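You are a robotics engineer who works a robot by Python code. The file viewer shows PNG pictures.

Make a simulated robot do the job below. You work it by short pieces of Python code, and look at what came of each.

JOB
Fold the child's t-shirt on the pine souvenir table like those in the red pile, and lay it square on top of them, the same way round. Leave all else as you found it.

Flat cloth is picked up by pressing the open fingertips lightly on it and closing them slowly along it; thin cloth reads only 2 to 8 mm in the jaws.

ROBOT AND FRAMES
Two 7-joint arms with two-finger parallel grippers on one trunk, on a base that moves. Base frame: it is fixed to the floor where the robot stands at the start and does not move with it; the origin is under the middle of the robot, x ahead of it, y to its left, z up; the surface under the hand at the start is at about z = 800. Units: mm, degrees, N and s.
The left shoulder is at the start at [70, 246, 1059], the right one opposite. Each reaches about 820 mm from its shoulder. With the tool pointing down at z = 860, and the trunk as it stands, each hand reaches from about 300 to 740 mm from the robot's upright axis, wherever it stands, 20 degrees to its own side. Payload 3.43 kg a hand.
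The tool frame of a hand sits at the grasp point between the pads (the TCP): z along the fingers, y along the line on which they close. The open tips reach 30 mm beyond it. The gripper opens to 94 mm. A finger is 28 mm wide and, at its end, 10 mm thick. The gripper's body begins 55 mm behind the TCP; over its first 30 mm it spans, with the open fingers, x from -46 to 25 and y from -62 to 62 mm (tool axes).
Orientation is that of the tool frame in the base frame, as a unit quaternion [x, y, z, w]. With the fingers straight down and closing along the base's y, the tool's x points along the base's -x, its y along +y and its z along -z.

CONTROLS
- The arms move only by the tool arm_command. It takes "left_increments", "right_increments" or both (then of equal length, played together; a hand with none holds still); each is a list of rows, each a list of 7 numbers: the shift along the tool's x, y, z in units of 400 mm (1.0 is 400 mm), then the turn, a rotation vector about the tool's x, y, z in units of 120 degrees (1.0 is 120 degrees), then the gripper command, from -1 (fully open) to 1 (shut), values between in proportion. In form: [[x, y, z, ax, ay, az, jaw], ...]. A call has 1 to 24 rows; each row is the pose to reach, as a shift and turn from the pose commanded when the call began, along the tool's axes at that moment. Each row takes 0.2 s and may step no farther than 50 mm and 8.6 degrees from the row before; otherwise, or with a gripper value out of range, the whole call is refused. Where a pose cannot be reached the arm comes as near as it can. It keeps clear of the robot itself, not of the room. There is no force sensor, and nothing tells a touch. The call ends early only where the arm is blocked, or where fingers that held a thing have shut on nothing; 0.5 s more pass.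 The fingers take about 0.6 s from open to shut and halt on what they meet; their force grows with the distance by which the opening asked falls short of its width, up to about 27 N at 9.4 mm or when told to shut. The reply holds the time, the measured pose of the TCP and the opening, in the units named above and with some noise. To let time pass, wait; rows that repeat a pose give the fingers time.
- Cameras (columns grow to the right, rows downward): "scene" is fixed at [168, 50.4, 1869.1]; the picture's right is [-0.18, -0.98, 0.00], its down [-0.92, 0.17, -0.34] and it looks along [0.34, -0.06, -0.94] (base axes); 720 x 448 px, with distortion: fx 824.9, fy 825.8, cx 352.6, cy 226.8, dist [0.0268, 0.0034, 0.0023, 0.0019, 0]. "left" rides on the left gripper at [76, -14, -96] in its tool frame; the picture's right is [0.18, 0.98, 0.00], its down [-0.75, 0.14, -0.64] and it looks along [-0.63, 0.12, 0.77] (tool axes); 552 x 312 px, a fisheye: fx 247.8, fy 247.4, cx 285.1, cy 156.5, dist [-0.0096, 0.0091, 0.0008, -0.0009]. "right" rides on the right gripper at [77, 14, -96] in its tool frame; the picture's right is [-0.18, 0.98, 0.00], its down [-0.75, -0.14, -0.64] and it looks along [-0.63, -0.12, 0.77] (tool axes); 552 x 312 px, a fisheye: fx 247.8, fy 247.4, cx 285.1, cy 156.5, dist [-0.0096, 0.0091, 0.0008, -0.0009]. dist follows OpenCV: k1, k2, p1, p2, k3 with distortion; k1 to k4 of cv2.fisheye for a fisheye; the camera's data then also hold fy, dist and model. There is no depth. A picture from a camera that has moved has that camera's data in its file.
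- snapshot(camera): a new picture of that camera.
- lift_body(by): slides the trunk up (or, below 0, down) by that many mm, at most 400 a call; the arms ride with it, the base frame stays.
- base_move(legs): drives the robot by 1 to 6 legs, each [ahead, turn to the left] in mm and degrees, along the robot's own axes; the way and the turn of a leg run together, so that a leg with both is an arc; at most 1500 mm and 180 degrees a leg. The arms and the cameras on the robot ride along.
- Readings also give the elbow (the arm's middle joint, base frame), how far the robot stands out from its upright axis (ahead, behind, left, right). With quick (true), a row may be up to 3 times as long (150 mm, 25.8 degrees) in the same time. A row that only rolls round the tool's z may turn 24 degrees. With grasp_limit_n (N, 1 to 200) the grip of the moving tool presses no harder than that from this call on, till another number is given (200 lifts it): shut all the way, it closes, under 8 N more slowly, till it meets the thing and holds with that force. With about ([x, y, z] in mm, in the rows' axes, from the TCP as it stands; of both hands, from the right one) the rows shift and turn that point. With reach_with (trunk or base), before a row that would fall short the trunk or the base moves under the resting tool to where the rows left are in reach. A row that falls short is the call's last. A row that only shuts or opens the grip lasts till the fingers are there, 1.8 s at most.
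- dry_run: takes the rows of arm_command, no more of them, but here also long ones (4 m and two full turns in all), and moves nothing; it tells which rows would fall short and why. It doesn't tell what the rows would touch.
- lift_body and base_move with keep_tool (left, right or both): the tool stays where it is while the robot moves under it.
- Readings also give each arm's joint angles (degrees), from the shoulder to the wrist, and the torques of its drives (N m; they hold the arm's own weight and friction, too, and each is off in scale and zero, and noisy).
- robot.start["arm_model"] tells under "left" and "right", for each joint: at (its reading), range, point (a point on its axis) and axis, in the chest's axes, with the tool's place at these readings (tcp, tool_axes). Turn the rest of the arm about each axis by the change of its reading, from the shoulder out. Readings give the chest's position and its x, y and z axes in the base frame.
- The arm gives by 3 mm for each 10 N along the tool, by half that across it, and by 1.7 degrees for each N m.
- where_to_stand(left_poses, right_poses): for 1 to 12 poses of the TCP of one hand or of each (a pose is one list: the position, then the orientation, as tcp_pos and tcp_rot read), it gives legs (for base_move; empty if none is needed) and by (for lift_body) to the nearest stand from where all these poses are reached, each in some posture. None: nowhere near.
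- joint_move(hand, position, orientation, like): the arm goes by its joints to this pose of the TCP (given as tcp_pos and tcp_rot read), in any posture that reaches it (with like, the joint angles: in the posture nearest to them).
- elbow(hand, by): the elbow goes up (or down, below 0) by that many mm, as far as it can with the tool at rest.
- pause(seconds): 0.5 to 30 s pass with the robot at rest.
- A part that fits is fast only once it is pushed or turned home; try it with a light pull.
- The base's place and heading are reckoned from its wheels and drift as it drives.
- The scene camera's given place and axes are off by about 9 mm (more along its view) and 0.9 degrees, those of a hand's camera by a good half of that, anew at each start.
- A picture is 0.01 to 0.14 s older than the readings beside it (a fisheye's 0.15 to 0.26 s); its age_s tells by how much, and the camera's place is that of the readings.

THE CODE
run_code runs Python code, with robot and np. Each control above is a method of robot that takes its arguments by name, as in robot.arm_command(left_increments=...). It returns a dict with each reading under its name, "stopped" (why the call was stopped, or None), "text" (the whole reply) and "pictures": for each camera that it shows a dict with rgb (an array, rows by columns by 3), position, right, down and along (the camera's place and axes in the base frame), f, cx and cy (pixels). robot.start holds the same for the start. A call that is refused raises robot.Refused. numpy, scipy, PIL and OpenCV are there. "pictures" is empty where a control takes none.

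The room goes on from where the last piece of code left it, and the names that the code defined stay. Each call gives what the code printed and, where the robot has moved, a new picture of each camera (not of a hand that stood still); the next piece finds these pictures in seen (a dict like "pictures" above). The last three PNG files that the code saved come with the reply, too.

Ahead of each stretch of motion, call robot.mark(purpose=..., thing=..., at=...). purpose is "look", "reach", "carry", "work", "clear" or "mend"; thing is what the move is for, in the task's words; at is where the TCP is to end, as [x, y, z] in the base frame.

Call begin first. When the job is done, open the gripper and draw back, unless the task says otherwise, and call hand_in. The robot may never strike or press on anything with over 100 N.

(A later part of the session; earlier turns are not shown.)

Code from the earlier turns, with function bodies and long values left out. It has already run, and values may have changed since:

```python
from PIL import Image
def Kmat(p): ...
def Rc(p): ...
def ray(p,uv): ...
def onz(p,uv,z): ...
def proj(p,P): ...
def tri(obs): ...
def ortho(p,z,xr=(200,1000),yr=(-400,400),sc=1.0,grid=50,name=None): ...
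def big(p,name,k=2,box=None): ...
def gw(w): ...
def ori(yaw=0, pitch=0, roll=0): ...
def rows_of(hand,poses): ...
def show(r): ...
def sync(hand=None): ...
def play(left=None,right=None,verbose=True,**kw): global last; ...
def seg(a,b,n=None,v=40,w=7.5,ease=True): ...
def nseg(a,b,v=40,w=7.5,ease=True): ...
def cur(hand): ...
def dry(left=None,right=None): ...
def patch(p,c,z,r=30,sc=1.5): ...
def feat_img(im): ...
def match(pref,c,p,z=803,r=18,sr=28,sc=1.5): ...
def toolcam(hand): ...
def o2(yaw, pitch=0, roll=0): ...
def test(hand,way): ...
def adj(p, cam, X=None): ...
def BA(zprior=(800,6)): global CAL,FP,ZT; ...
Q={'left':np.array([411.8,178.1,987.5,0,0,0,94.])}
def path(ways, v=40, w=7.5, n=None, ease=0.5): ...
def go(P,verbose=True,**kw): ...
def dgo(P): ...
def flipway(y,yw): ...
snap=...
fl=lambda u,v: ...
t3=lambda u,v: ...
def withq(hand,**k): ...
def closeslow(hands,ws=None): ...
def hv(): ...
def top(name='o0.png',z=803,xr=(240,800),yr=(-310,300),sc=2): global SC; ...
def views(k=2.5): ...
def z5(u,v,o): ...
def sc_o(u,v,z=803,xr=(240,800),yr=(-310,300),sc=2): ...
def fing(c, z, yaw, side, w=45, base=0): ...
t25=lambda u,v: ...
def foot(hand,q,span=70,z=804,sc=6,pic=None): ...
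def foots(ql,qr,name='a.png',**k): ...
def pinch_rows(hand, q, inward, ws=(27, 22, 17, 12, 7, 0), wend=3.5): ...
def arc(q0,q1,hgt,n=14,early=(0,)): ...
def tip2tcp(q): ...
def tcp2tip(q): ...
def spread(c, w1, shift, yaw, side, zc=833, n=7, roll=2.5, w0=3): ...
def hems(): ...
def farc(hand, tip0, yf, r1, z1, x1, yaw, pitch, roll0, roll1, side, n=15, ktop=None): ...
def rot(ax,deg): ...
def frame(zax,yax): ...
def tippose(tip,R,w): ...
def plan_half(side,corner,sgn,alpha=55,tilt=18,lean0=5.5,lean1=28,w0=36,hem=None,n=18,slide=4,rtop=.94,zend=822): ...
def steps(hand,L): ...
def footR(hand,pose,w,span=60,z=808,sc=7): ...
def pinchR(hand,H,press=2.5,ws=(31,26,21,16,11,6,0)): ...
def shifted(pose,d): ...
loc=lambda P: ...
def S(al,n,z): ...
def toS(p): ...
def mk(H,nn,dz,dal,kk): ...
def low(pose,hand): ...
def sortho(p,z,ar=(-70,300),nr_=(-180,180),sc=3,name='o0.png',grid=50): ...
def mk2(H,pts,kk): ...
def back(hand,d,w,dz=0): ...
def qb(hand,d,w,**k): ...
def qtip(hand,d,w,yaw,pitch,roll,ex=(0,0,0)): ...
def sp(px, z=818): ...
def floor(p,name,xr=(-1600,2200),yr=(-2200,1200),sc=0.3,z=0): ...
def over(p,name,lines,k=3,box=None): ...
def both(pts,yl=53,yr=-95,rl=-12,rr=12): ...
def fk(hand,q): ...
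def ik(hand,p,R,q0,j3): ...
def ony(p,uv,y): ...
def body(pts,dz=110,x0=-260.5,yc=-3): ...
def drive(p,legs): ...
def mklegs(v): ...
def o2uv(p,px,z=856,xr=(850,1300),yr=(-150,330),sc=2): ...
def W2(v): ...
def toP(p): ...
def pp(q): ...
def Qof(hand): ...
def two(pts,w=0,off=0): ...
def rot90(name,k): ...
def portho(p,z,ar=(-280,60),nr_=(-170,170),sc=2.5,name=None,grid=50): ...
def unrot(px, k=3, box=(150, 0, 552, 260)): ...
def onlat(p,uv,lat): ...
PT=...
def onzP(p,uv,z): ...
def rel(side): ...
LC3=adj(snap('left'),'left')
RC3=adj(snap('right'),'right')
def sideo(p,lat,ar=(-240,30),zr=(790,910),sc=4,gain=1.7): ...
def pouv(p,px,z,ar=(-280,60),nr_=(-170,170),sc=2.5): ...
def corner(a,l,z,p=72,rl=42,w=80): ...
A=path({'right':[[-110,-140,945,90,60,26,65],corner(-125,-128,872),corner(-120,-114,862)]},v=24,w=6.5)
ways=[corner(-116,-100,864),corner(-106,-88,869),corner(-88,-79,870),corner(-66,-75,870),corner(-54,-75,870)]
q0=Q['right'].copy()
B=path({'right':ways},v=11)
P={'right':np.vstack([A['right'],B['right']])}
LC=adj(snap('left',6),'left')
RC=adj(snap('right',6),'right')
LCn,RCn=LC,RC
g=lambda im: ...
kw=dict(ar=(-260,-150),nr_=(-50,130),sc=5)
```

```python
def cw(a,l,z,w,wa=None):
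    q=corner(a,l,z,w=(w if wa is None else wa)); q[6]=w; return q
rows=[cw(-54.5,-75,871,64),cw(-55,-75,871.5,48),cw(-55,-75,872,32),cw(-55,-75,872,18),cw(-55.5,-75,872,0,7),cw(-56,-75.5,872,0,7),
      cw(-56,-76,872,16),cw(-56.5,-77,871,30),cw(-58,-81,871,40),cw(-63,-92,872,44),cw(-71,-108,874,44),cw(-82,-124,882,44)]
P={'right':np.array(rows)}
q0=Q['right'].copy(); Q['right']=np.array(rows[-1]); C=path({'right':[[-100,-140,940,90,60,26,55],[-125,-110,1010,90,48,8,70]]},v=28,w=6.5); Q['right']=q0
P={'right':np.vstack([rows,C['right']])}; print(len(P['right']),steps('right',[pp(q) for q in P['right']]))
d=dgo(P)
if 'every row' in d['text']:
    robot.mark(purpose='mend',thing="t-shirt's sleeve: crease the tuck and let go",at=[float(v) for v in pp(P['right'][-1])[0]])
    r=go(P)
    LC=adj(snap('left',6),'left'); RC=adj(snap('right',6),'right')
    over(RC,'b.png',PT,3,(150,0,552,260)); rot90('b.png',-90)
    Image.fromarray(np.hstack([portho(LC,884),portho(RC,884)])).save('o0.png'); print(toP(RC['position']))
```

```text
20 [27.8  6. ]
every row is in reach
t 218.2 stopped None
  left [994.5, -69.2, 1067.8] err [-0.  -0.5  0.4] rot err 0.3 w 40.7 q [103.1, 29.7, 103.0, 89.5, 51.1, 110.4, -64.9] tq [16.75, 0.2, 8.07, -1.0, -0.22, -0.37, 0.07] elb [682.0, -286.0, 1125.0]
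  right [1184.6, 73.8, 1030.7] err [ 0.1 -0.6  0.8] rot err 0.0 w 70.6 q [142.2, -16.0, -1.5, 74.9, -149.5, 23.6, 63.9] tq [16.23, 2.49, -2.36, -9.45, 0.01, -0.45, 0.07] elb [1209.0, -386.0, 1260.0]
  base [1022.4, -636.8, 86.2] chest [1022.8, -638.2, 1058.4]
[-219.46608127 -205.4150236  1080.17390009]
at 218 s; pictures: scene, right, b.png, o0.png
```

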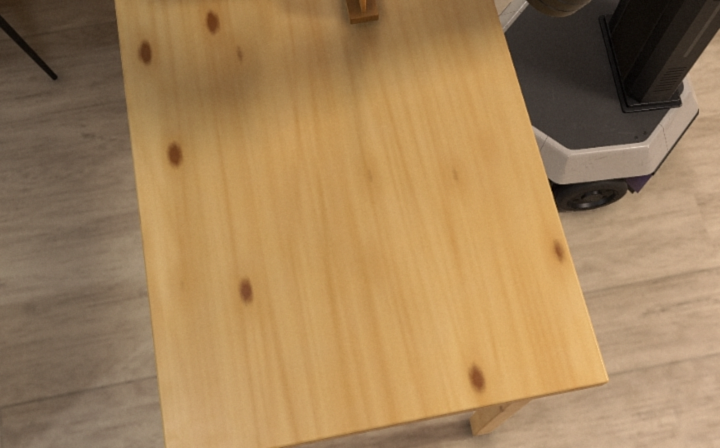

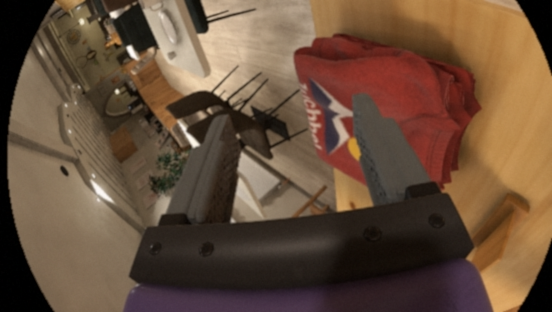

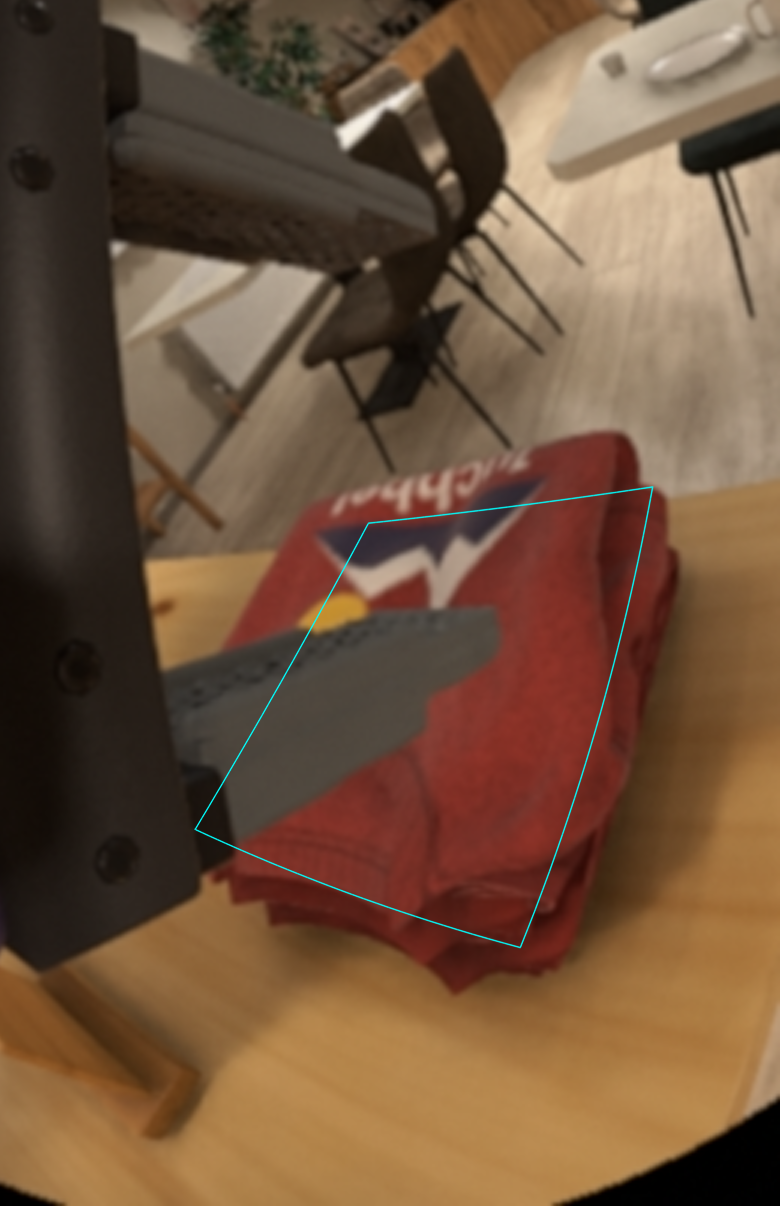

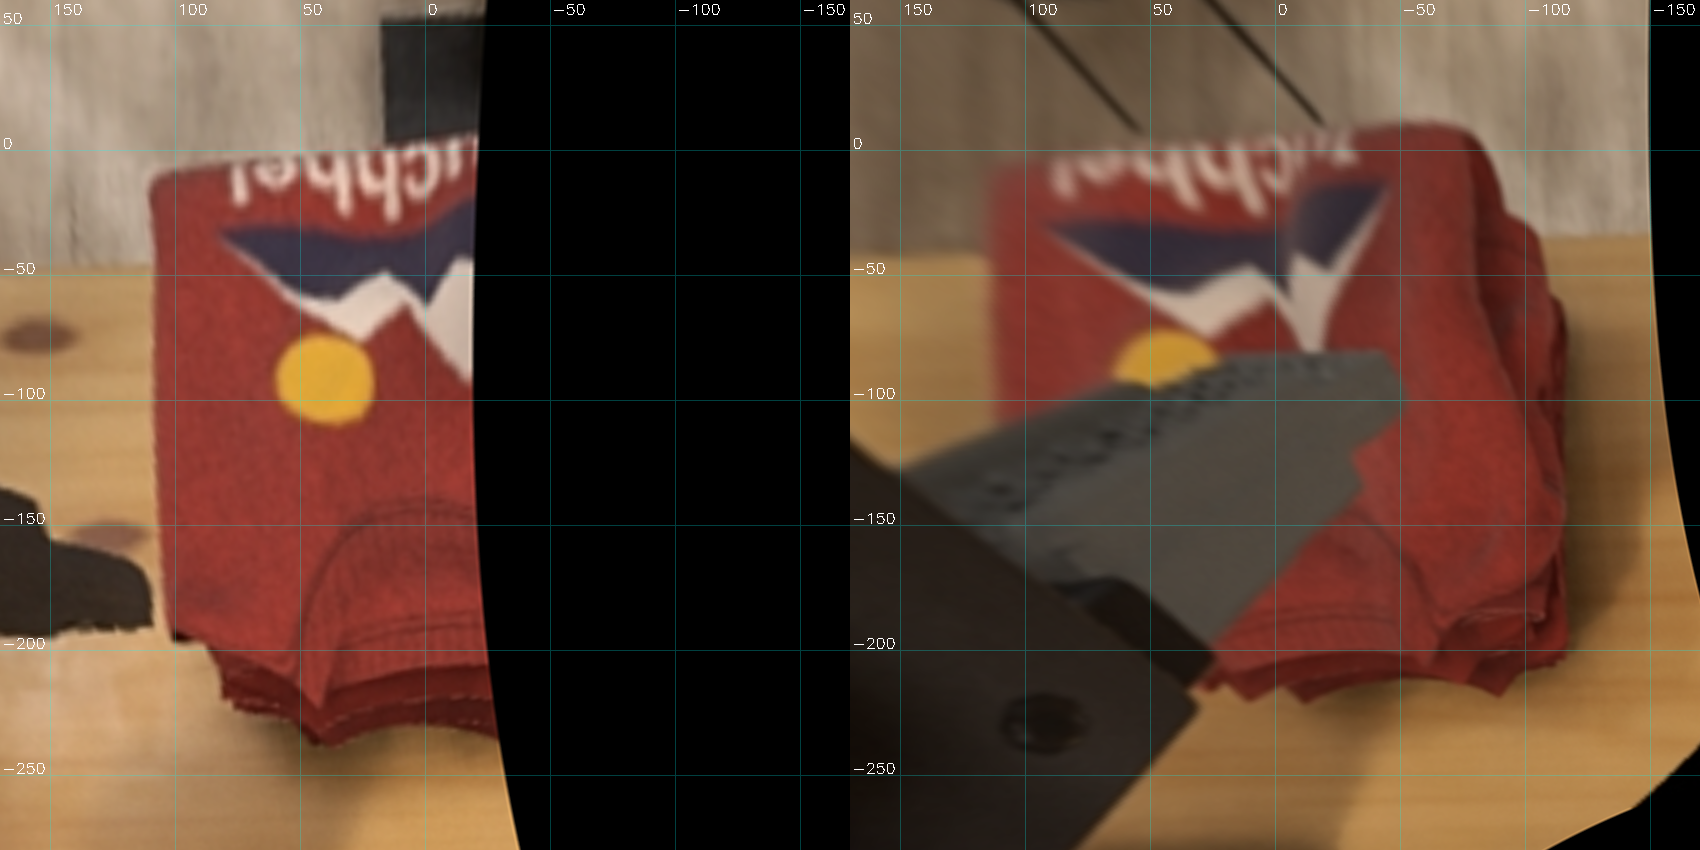

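```python
LCb,RCb=LC,RC
P=path({'left':[[-170,120,985,90,42,-22,15],[-62,150,900,90,57,-31,0],[-42,146,852,90,60,-32,0]]},v=32,w=6)
print(len(P['left']))
P2=dict(left=np.vstack([P['left'],[[-40,120,846,90,60,-32,0],[-33,101,846,90,60,-32,0]]])); d=dgo(P2)
if 'every row' in d['text']:
    robot.mark(purpose='mend',thing="red pile's top shirt and the t-shirt: push back square",at=[float(v) for v in pp(P2['left'][-1])[0]])
    r=go(P)
    LC=adj(snap('left',6),'left')
    Image.fromarray((255*(LC['rgb']/255.)**(1/1.4)).astype(np.uint8)).crop((160,0,480,240)).resize((1280,960),Image.LANCZOS).rotate(-90,expand=True).save('a.png')
    print(toP(LC['position']))
    Image.fromarray(np.hstack([portho(LC,z,ar=(-150,40),nr_=(50,160),sc=4,grid=10) for z in(828,847,875)])).save('o0.png')
```

```text
12
every row is in reach
t 221.1 stopped None
  left [911.3, 165.4, 864.6] err [ 0.1 -0.7 -0.1] rot err 0.0 w 0.0 q [64.5, 24.2, 123.7, 49.5, 78.4, 34.7, -114.3] tq [20.18, 0.35, 5.96, 3.94, 0.25, -0.7, 0.0] elb [704.0, -291.0, 957.0]
  right [1185.0, 73.9, 1030.5] err [ 0.5 -0.5  0.6] rot err 0.0 w 70.6 q [142.0, -15.9, -1.4, 75.0, -149.3, 23.3, 63.8] tq [16.22, 3.16, -2.03, -9.51, -0.01, -0.46, 0.05] elb [1209.0, -386.0, 1262.0]
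  base [1022.4, -636.8, 86.2] chest [1023.2, -638.0, 1060.1]
[-170.90788211  148.91635559  941.69853893]
at 221 s; pictures: scene, left, a.png, o0.png
```

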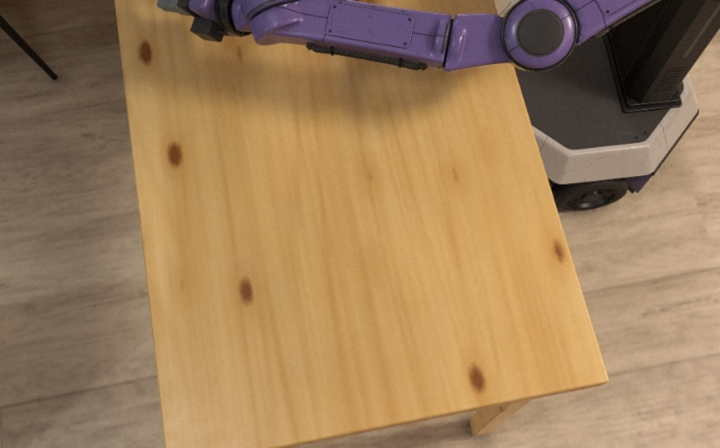

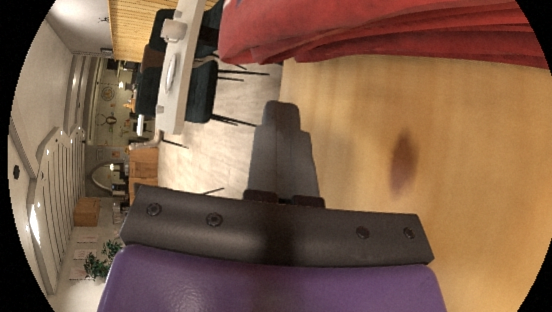

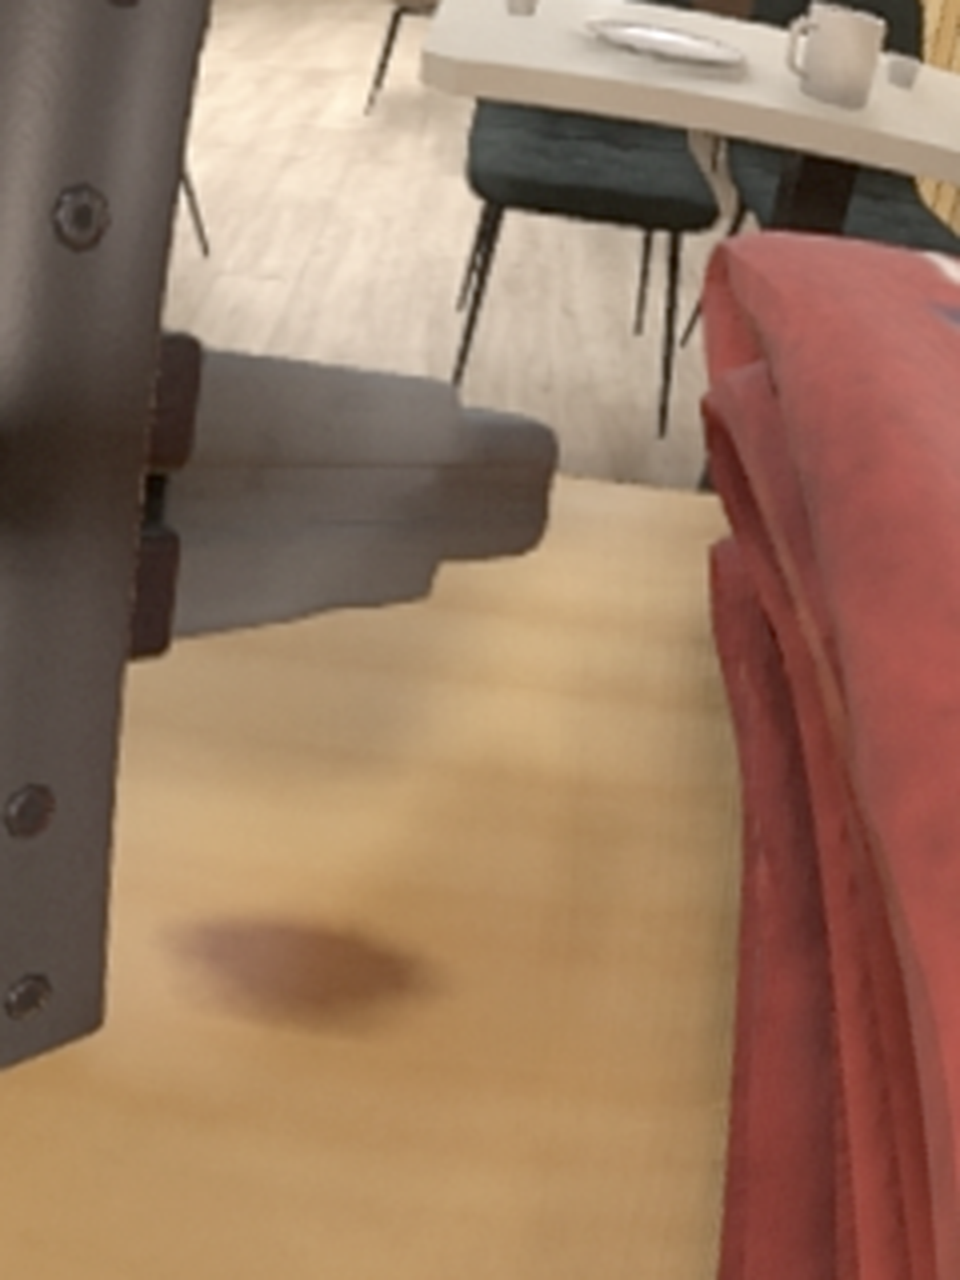

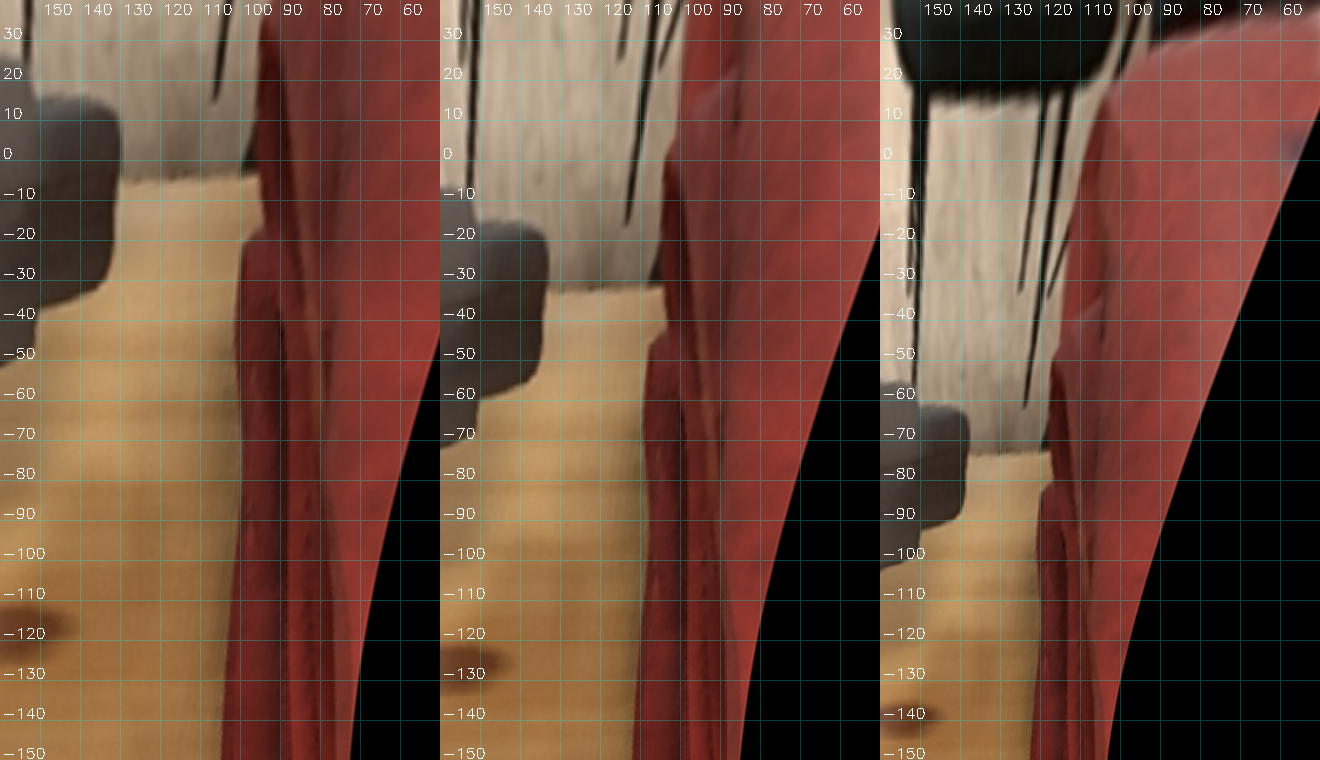

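```python
P=path({'left':[[-37,124,846,90,60,-32,0],[-30,104,846,90,60,-32,0]]},n=9)
print(P['left'][:,:3].round())
d=dgo(P)
if 'every row' in d['text']:
    r=go(P)
    LC=adj(snap('left',6),'left'); RC=adj(snap('right',6),'right')
    Image.fromarray((255*(LC['rgb']/255.)**(1/1.4)).astype(np.uint8)).crop((160,0,480,240)).resize((1280,960),Image.LANCZOS).rotate(-90,expand=True).save('a.png')
    Image.fromarray(np.hstack([portho(RCb,890),portho(RC,890)])).save('o1.png')
    Image.fromarray(np.hstack([portho(LC,z,ar=(-150,40),nr_=(50,160),sc=4,grid=10) for z in(828,850,875)])).save('o0.png')
```

```text
[[-42. 143. 851.]
 [-41. 138. 849.]
 [-39. 133. 847.]
 [-38. 128. 846.]
 [-37. 122. 846.]
 [-35. 117. 846.]
 [-33. 112. 846.]
 [-31. 107. 846.]
 [-30. 104. 846.]]
every row is in reach
t 223.4 stopped None
  left [953.9, 176.1, 858.7] err [ 0.4 -0.7 -0. ] rot err 0.0 w 0.0 q [67.0, 15.9, 122.9, 40.2, 78.7, 32.5, -115.7] tq [21.71, -1.25, 4.43, 4.16, 0.2, -0.59, 0.06] elb [746.0, -279.0, 964.0]
  right [1184.9, 74.0, 1030.4] err [ 0.4 -0.4  0.5] rot err 0.0 w 70.6 q [142.0, -15.9, -1.4, 75.0, -149.3, 23.3, 63.8] tq [16.29, 3.11, -2.0, -9.36, -0.01, -0.42, 0.04] elb [1209.0, -386.0, 1262.0]
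  base [1022.4, -636.8, 86.2] chest [1023.1, -638.0, 1060.1]
at 223 s; pictures: scene, left, a.png, o1.png, o0.png
```

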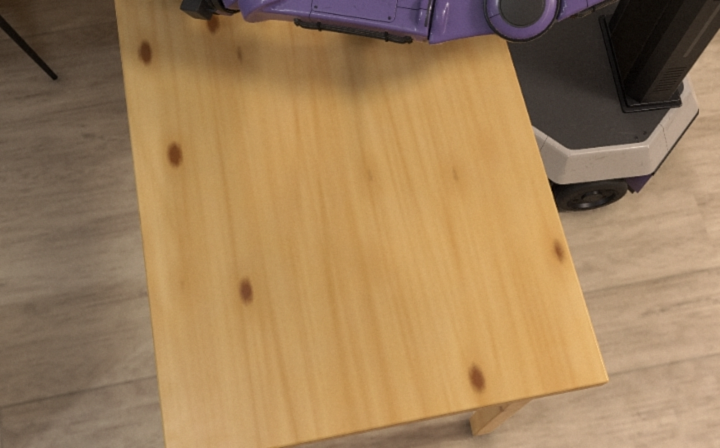

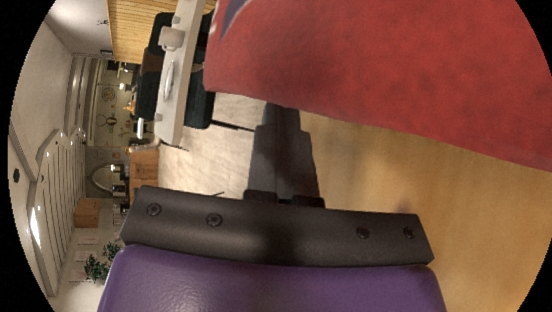

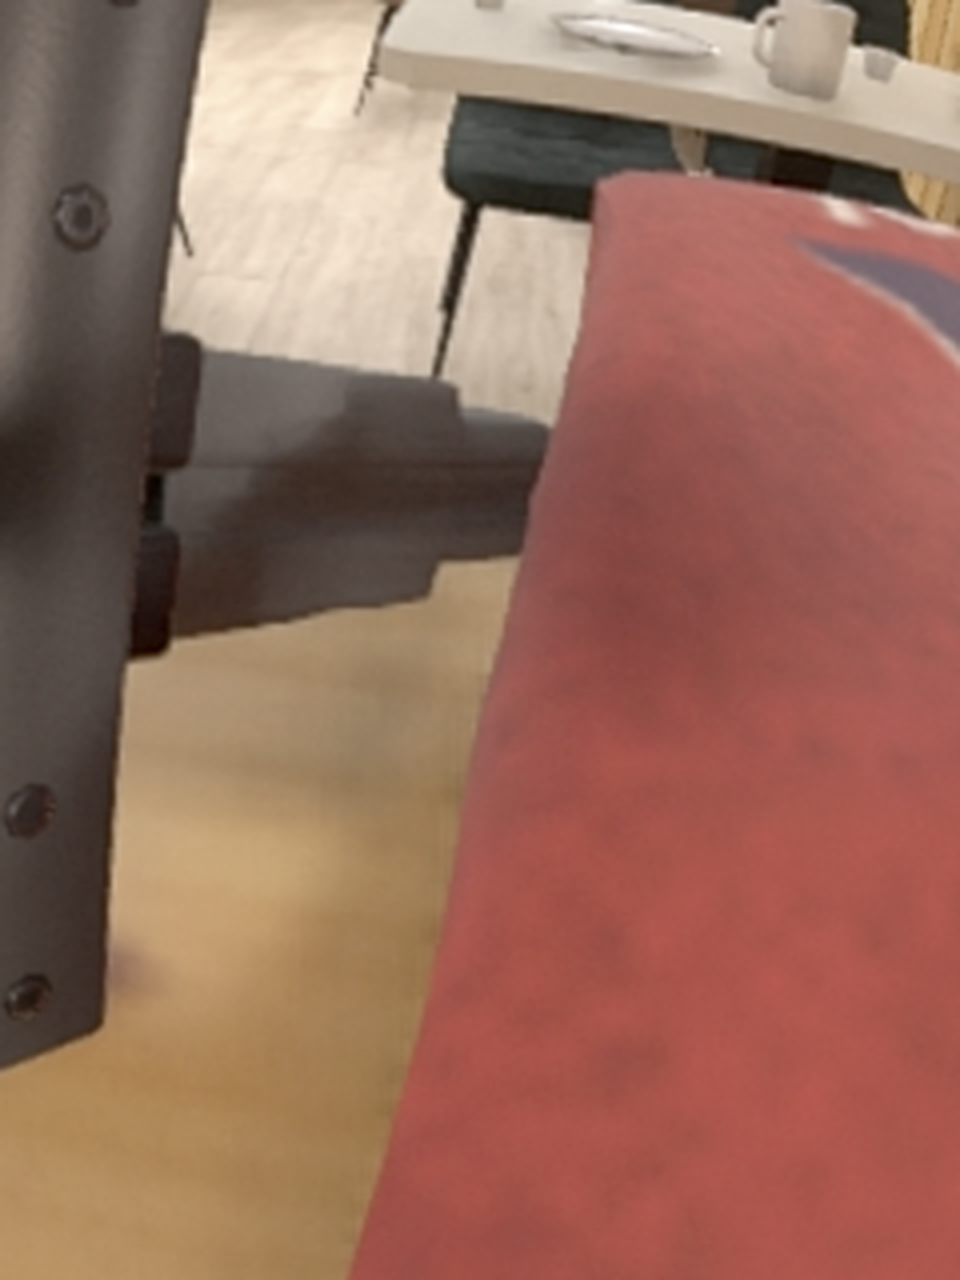

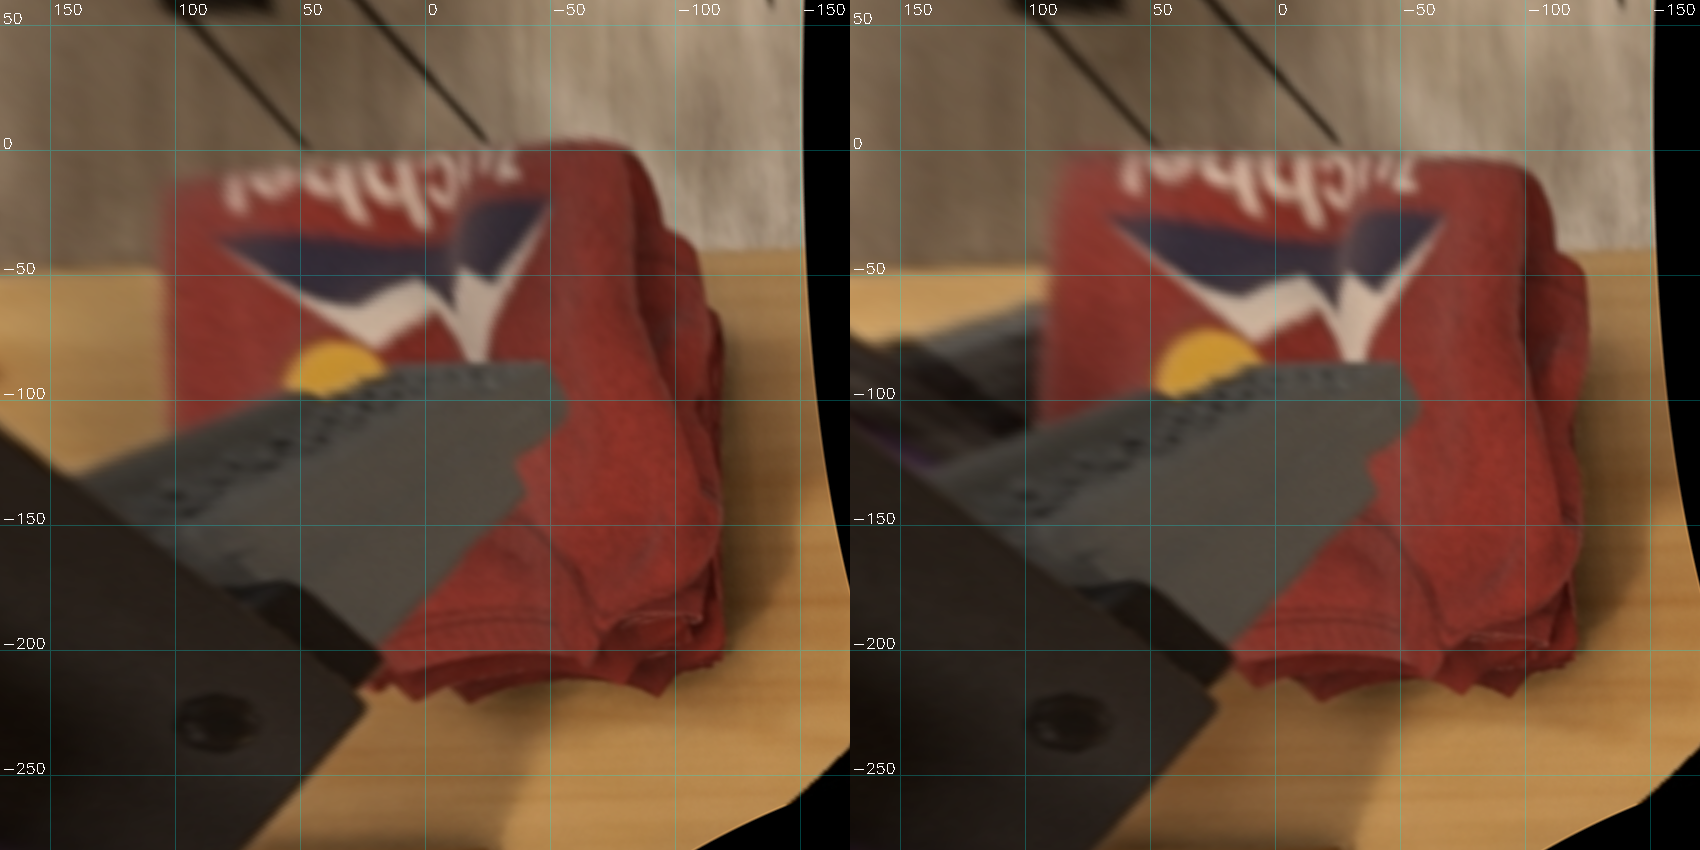

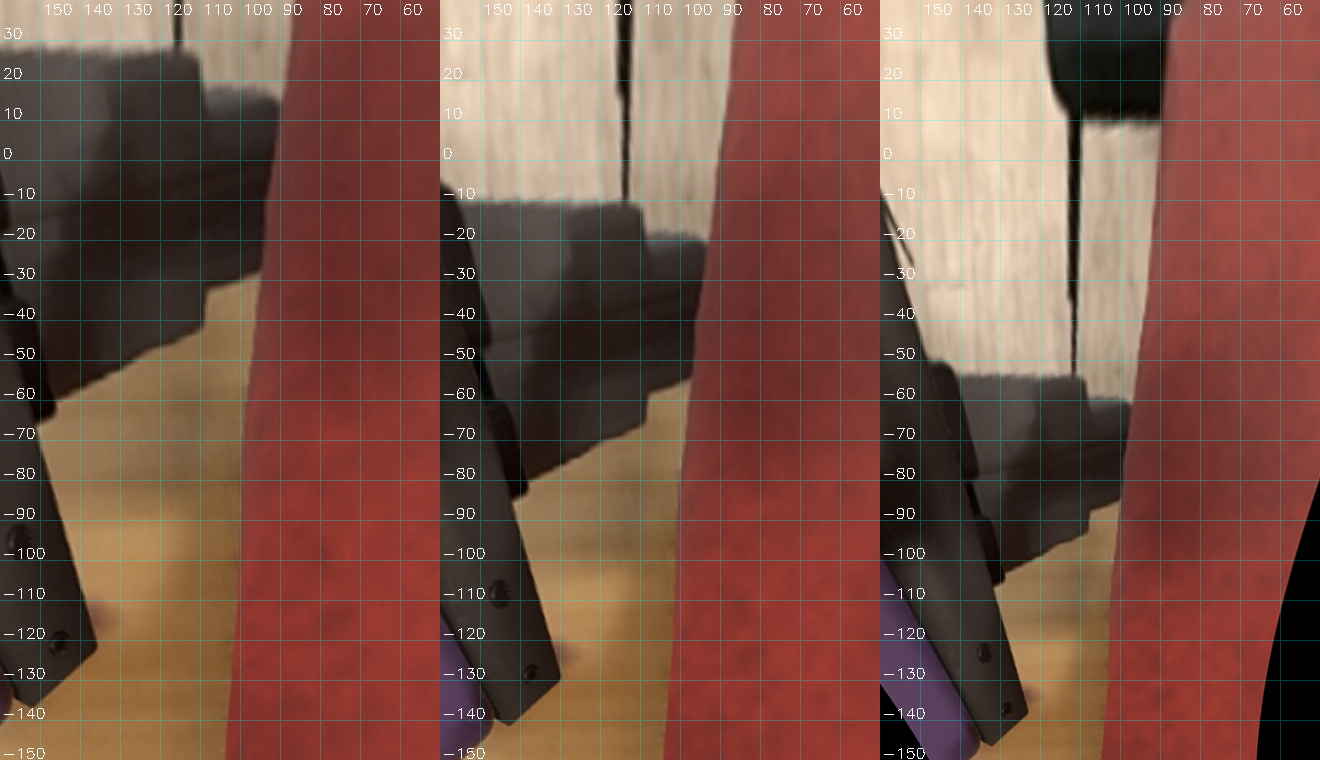

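```python
P=path({'left':[[-38,135,849,90,60,-32,0],[-75,150,905,90,55,-29,20],[-170,95,1010,90,38,-16,60],[-235,25,1090,90,26,-6,90]]},v=34,w=6.5)
d=dgo(P)
if 'every row' in d['text']:
    robot.mark(purpose='clear',thing="red pile",at=[float(v) for v in pp(P['left'][-1])[0]])
    i=3
    r=go({'left':P['left']})
    LC=adj(snap('left',6),'left'); RC=adj(snap('right',6),'right')
    print(toP(LC['position']))
    Image.fromarray(np.hstack([portho(LC,880),portho(RC,868)])).save('o0.png')
    Image.fromarray((255*(RC['rgb']/255.)**(1/1.3)).astype(np.uint8)).crop((270,10,510,210)).resize((1200,1000),Image.LANCZOS).rotate(-90,expand=True).save('b.png')
```

```text
every row is in reach
t 226.7 stopped None
  left [1039.1, -22.6, 1117.0] err [ 0.  -0.5  0.2] rot err 0.3 w 89.8 q [111.0, 14.1, 98.5, 67.0, 49.6, 110.6, -71.4] tq [18.07, 0.44, 6.97, -1.81, -0.28, -0.48, 0.06] elb [759.0, -282.0, 1166.0]
  right [1184.7, 74.0, 1030.4] err [ 0.2 -0.4  0.5] rot err 0.0 w 70.6 q [142.2, -16.0, -1.5, 74.9, -149.4, 23.6, 63.9] tq [16.55, 3.13, -2.17, -9.43, -0.02, -0.44, 0.07] elb [1209.0, -386.0, 1260.0]
  base [1022.4, -636.8, 86.2] chest [1023.0, -637.9, 1058.2]
[-284.69161141  -40.8761781  1222.9572836 ]
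at 227 s; pictures: scene, left, o0.png, b.png
```

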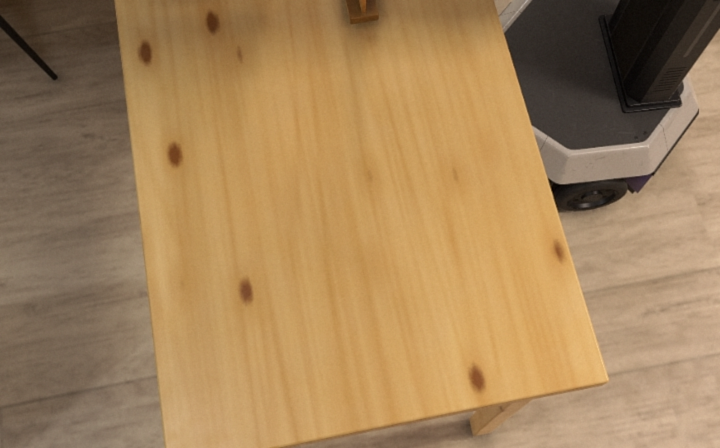

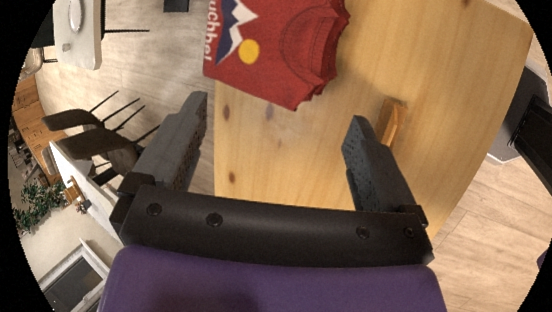

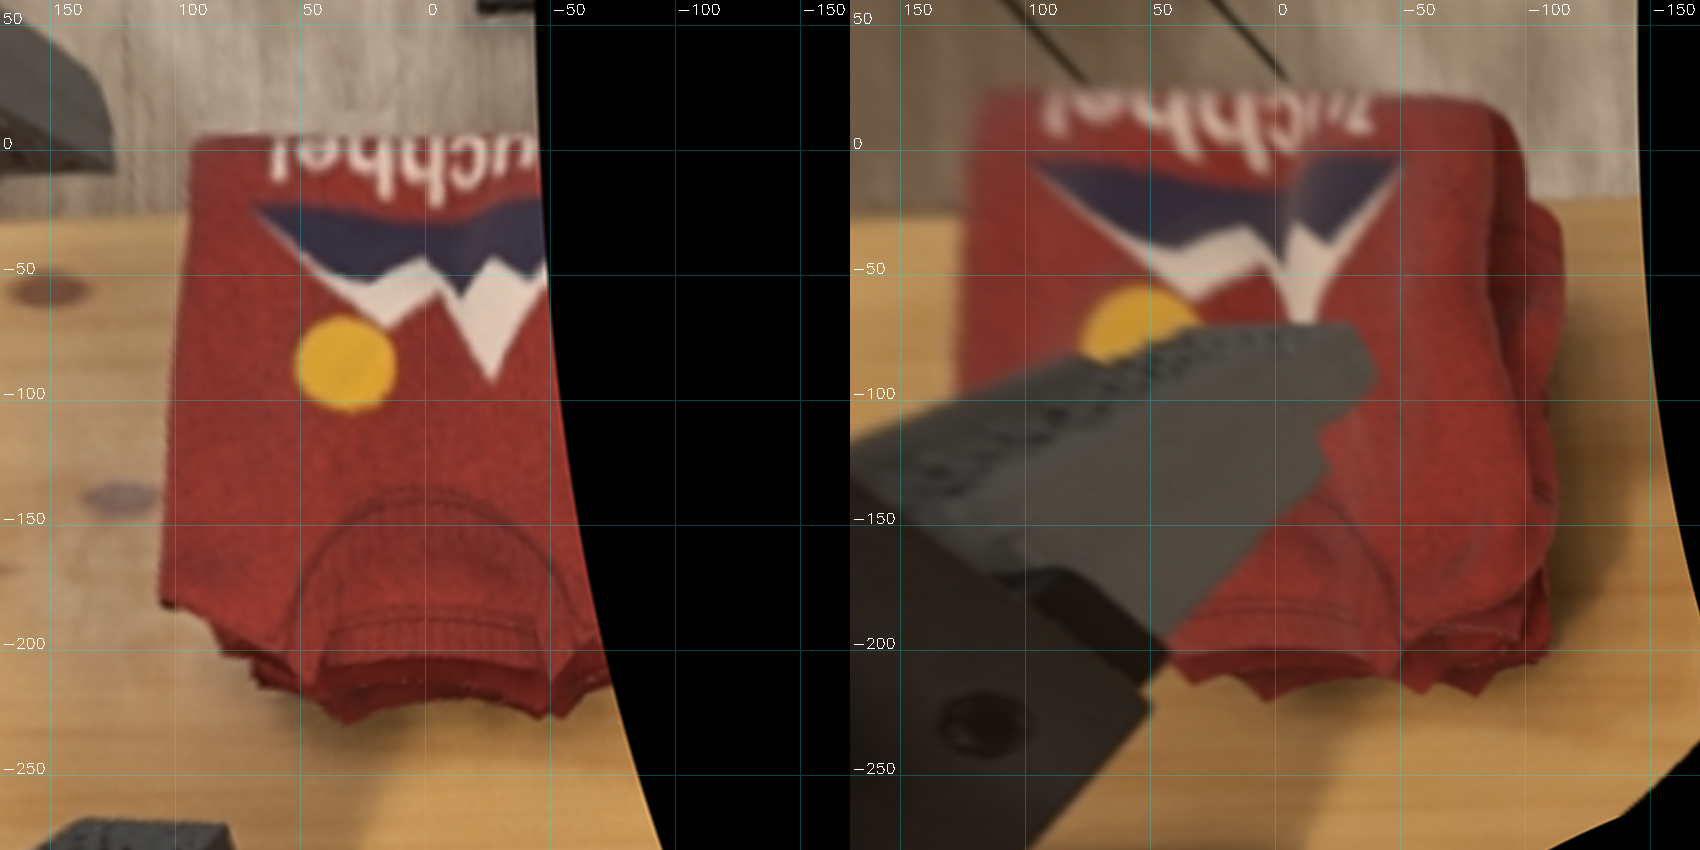

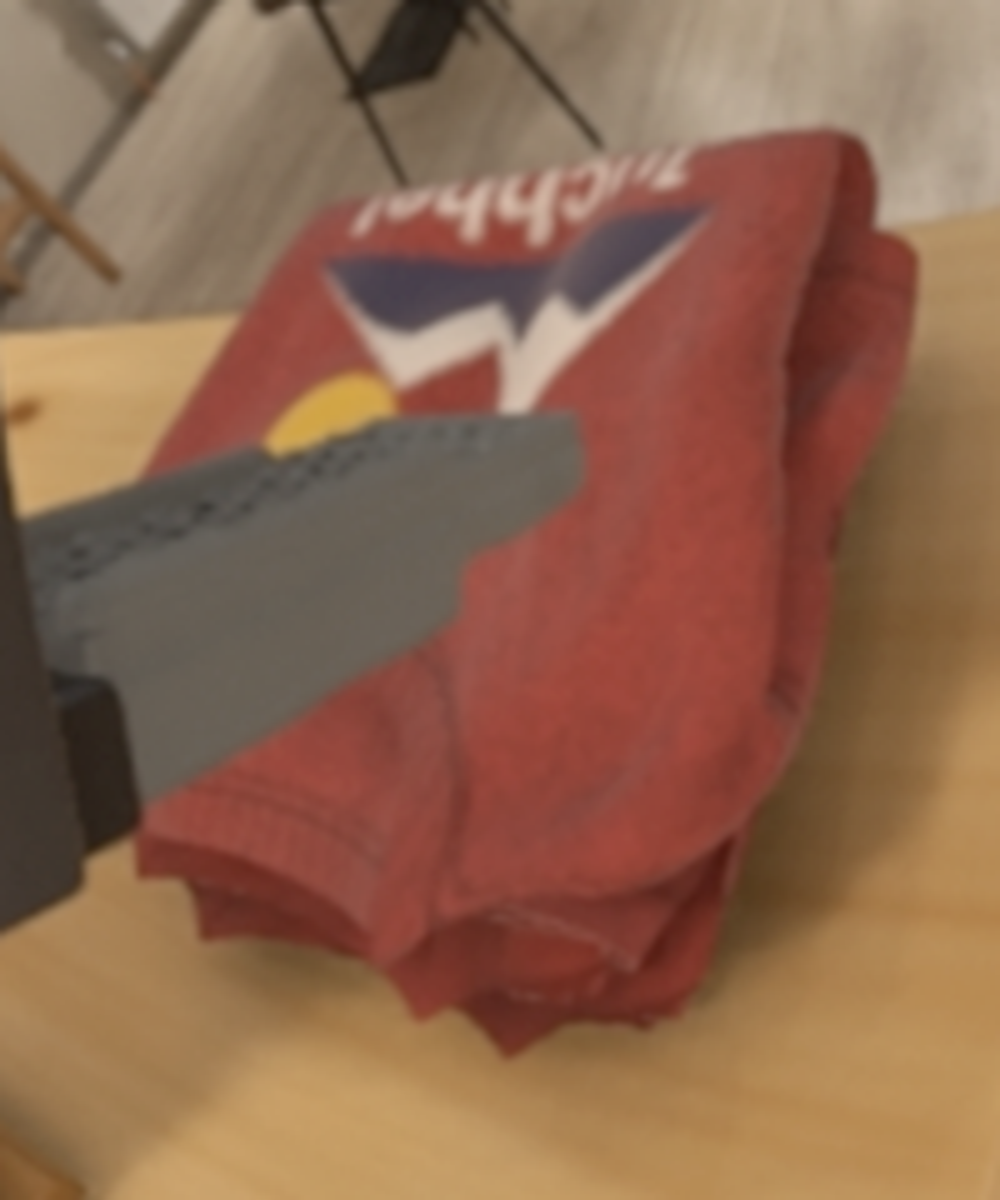

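```python
P=path({'left':[[-232,8,1092,90,26,-22,90]]},n=4)
d=dgo(P)
if 'every row' in d['text']:
    robot.mark(purpose='look',thing="t-shirt's outline on the red pile",at=[float(v) for v in pp(P['left'][-1])[0]])
    r=go(P)
    LC=adj(snap('left',10),'left'); RC=adj(snap('right',10),'right')
    print(toP(LC['position']),toP(RC['position']))
    kw=dict(ar=(-250,30),nr_=(-140,130),sc=3.4)
    Image.fromarray(np.hstack([portho(LC,868,**kw),portho(RC,868,**kw)])).save('o0.png')
```

```text
every row is in reach
t 227.9 stopped None
  left [1048.0, -18.9, 1117.8] err [-0.1 -0.4  0.8] rot err 0.4 w 89.8 q [102.8, 19.2, 108.8, 71.2, 55.7, 100.2, -70.1] tq [17.64, -0.36, 8.03, -0.71, 0.0, -0.58, 0.0] elb [733.0, -274.0, 1130.0]
  right [1185.1, 73.9, 1030.5] err [ 0.6 -0.5  0.6] rot err 0.0 w 70.6 q [142.2, -16.0, -1.5, 74.9, -149.4, 23.6, 63.9] tq [16.33, 2.41, -2.17, -9.52, 0.0, -0.43, 0.08] elb [1209.0, -386.0, 1260.0]
  base [1022.4, -636.8, 86.2] chest [1023.2, -638.0, 1058.2]
[-287.10792987  -16.75050335 1236.96315927] [-219.25048545 -205.91056337 1079.87290137]
at 228 s; pictures: scene, left, o0.png
```

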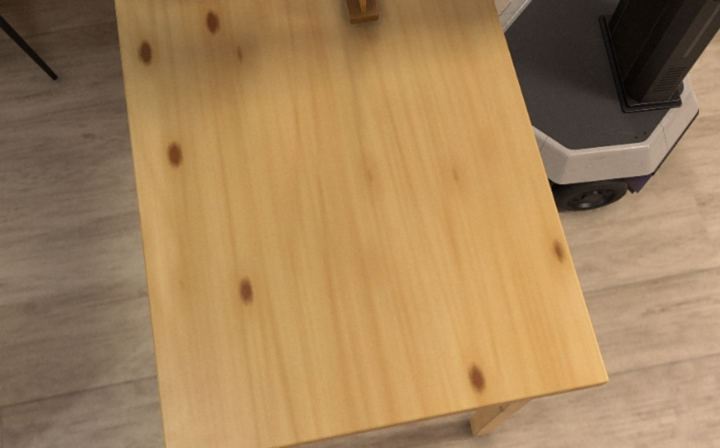

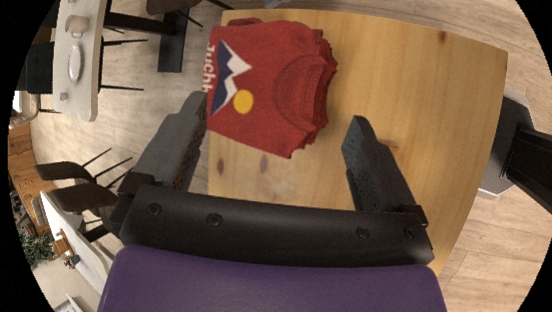

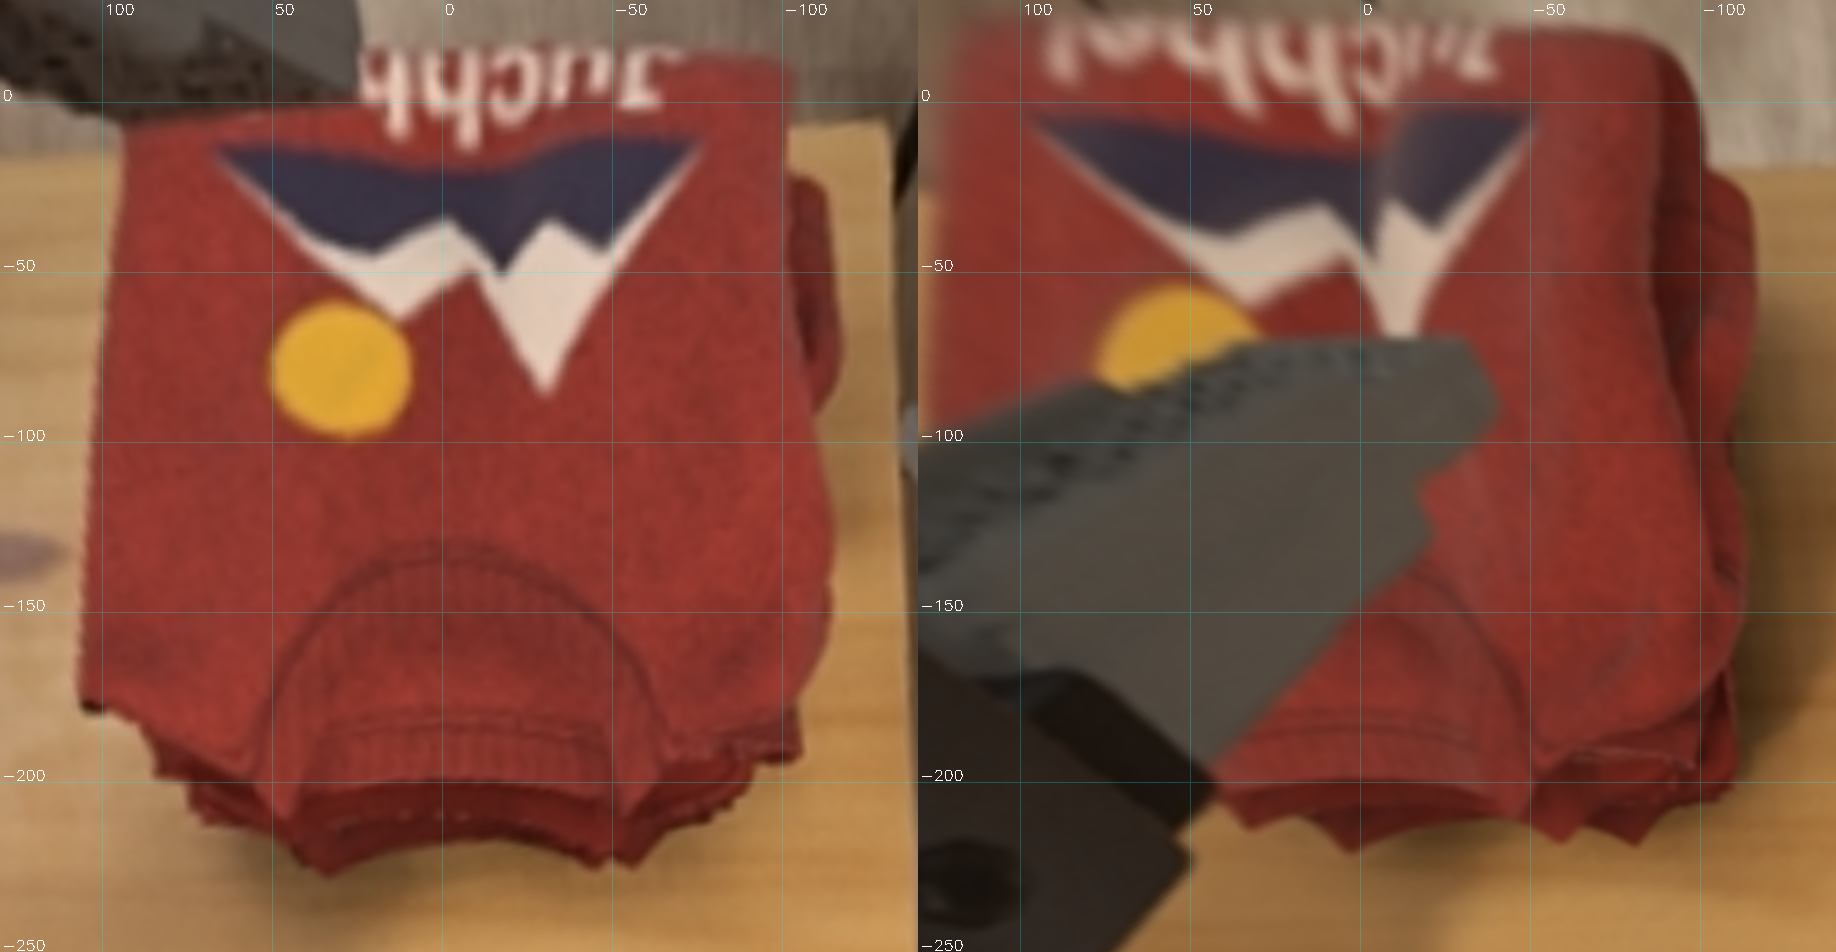

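```python
LCc,RCc=LC,RC
A=path({'left':[[-190,110,1000,90,38,-28,40],[-162,142,905,90,46,-32,4],[-156,132,872,90,47,-32,0]],'right':[[-128,-135,960,90,51,19,30],[-130,-148,900,90,55,30,2],[-128,-140,873,90,55,32,0]]},v=32,w=6.5)
q0={h:Q[h].copy() for h in Q}
for h in Q: Q[h]=A[h][-1]
B=path({'left':[[-155,104,871,90,47,-32,0]],'right':[[-128,-103,873,90,55,32,0]]},n=6)
for h in Q: Q[h]=q0[h]
P={h:np.vstack([A[h],B[h]]) for h in A}
sg=np.array([W2([-327,l,915]) for l in np.linspace(60,210,16)])
mind=1e9
for q in P['left']:
    p,R,_=pp(q); pts=[[x,y,z] for x in(-30,25) for y in(-62,62) for z in(-55,-85)]+[[x,y,-130] for x in(-46,25) for y in(-50,50)]+[[50*np.cos(a),50*np.sin(a),z] for a in np.arange(0,6.3,.5) for z in(-160,-190,-230)]+[[77+20,-14,-96]]
    mind=min(mind,np.linalg.norm((p+R.apply(pts))[:,None]-sg[None],axis=2).min())
print('clear of sign',mind,len(P['left']))
d=dgo(P)
if 'every row' in d['text'] and mind>25:
    robot.mark(purpose='mend',thing="folded t-shirt: square its sides to the pile",at=[float(v) for v in pp(P['right'][-1])[0]])
    r=go(P)
    LC=adj(snap('left',6),'left'); RC=adj(snap('right',6),'right')
    for p_,n_ in((LC,'a.png'),(RC,'b.png')):
        Image.fromarray((255*(p_['rgb']/255.)**(1/1.3)).astype(np.uint8)).crop((150,0,500,240)).resize((1050,720),Image.LANCZOS).rotate(-90,expand=True).save(n_)
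```

```text
clear of sign 35.719353639342934 16
every row is in reach
t 231.8 stopped None
  left [950.1, 54.4, 888.9] err [ 0.4 -0.8  0.5] rot err 0.3 w 0.0 q [62.9, 39.0, 118.7, 85.6, 53.5, 51.3, -75.7] tq [18.15, 1.7, 8.28, 2.97, -0.06, -0.66, 0.1] elb [636.0, -319.0, 961.0]
  right [1189.7, 72.1, 888.0] err [ 0.5 -0.4  0.4] rot err 0.2 w 0.0 q [112.3, 25.8, 39.1, 76.2, -136.2, 8.4, 2.1] tq [17.77, -1.08, 7.28, -5.8, -0.05, 0.36, 0.06] elb [1401.0, -336.0, 1139.0]
  base [1022.4, -636.8, 86.2] chest [1023.3, -638.1, 1058.2]
at 232 s; pictures: scene, right, left, a.png, b.png
```

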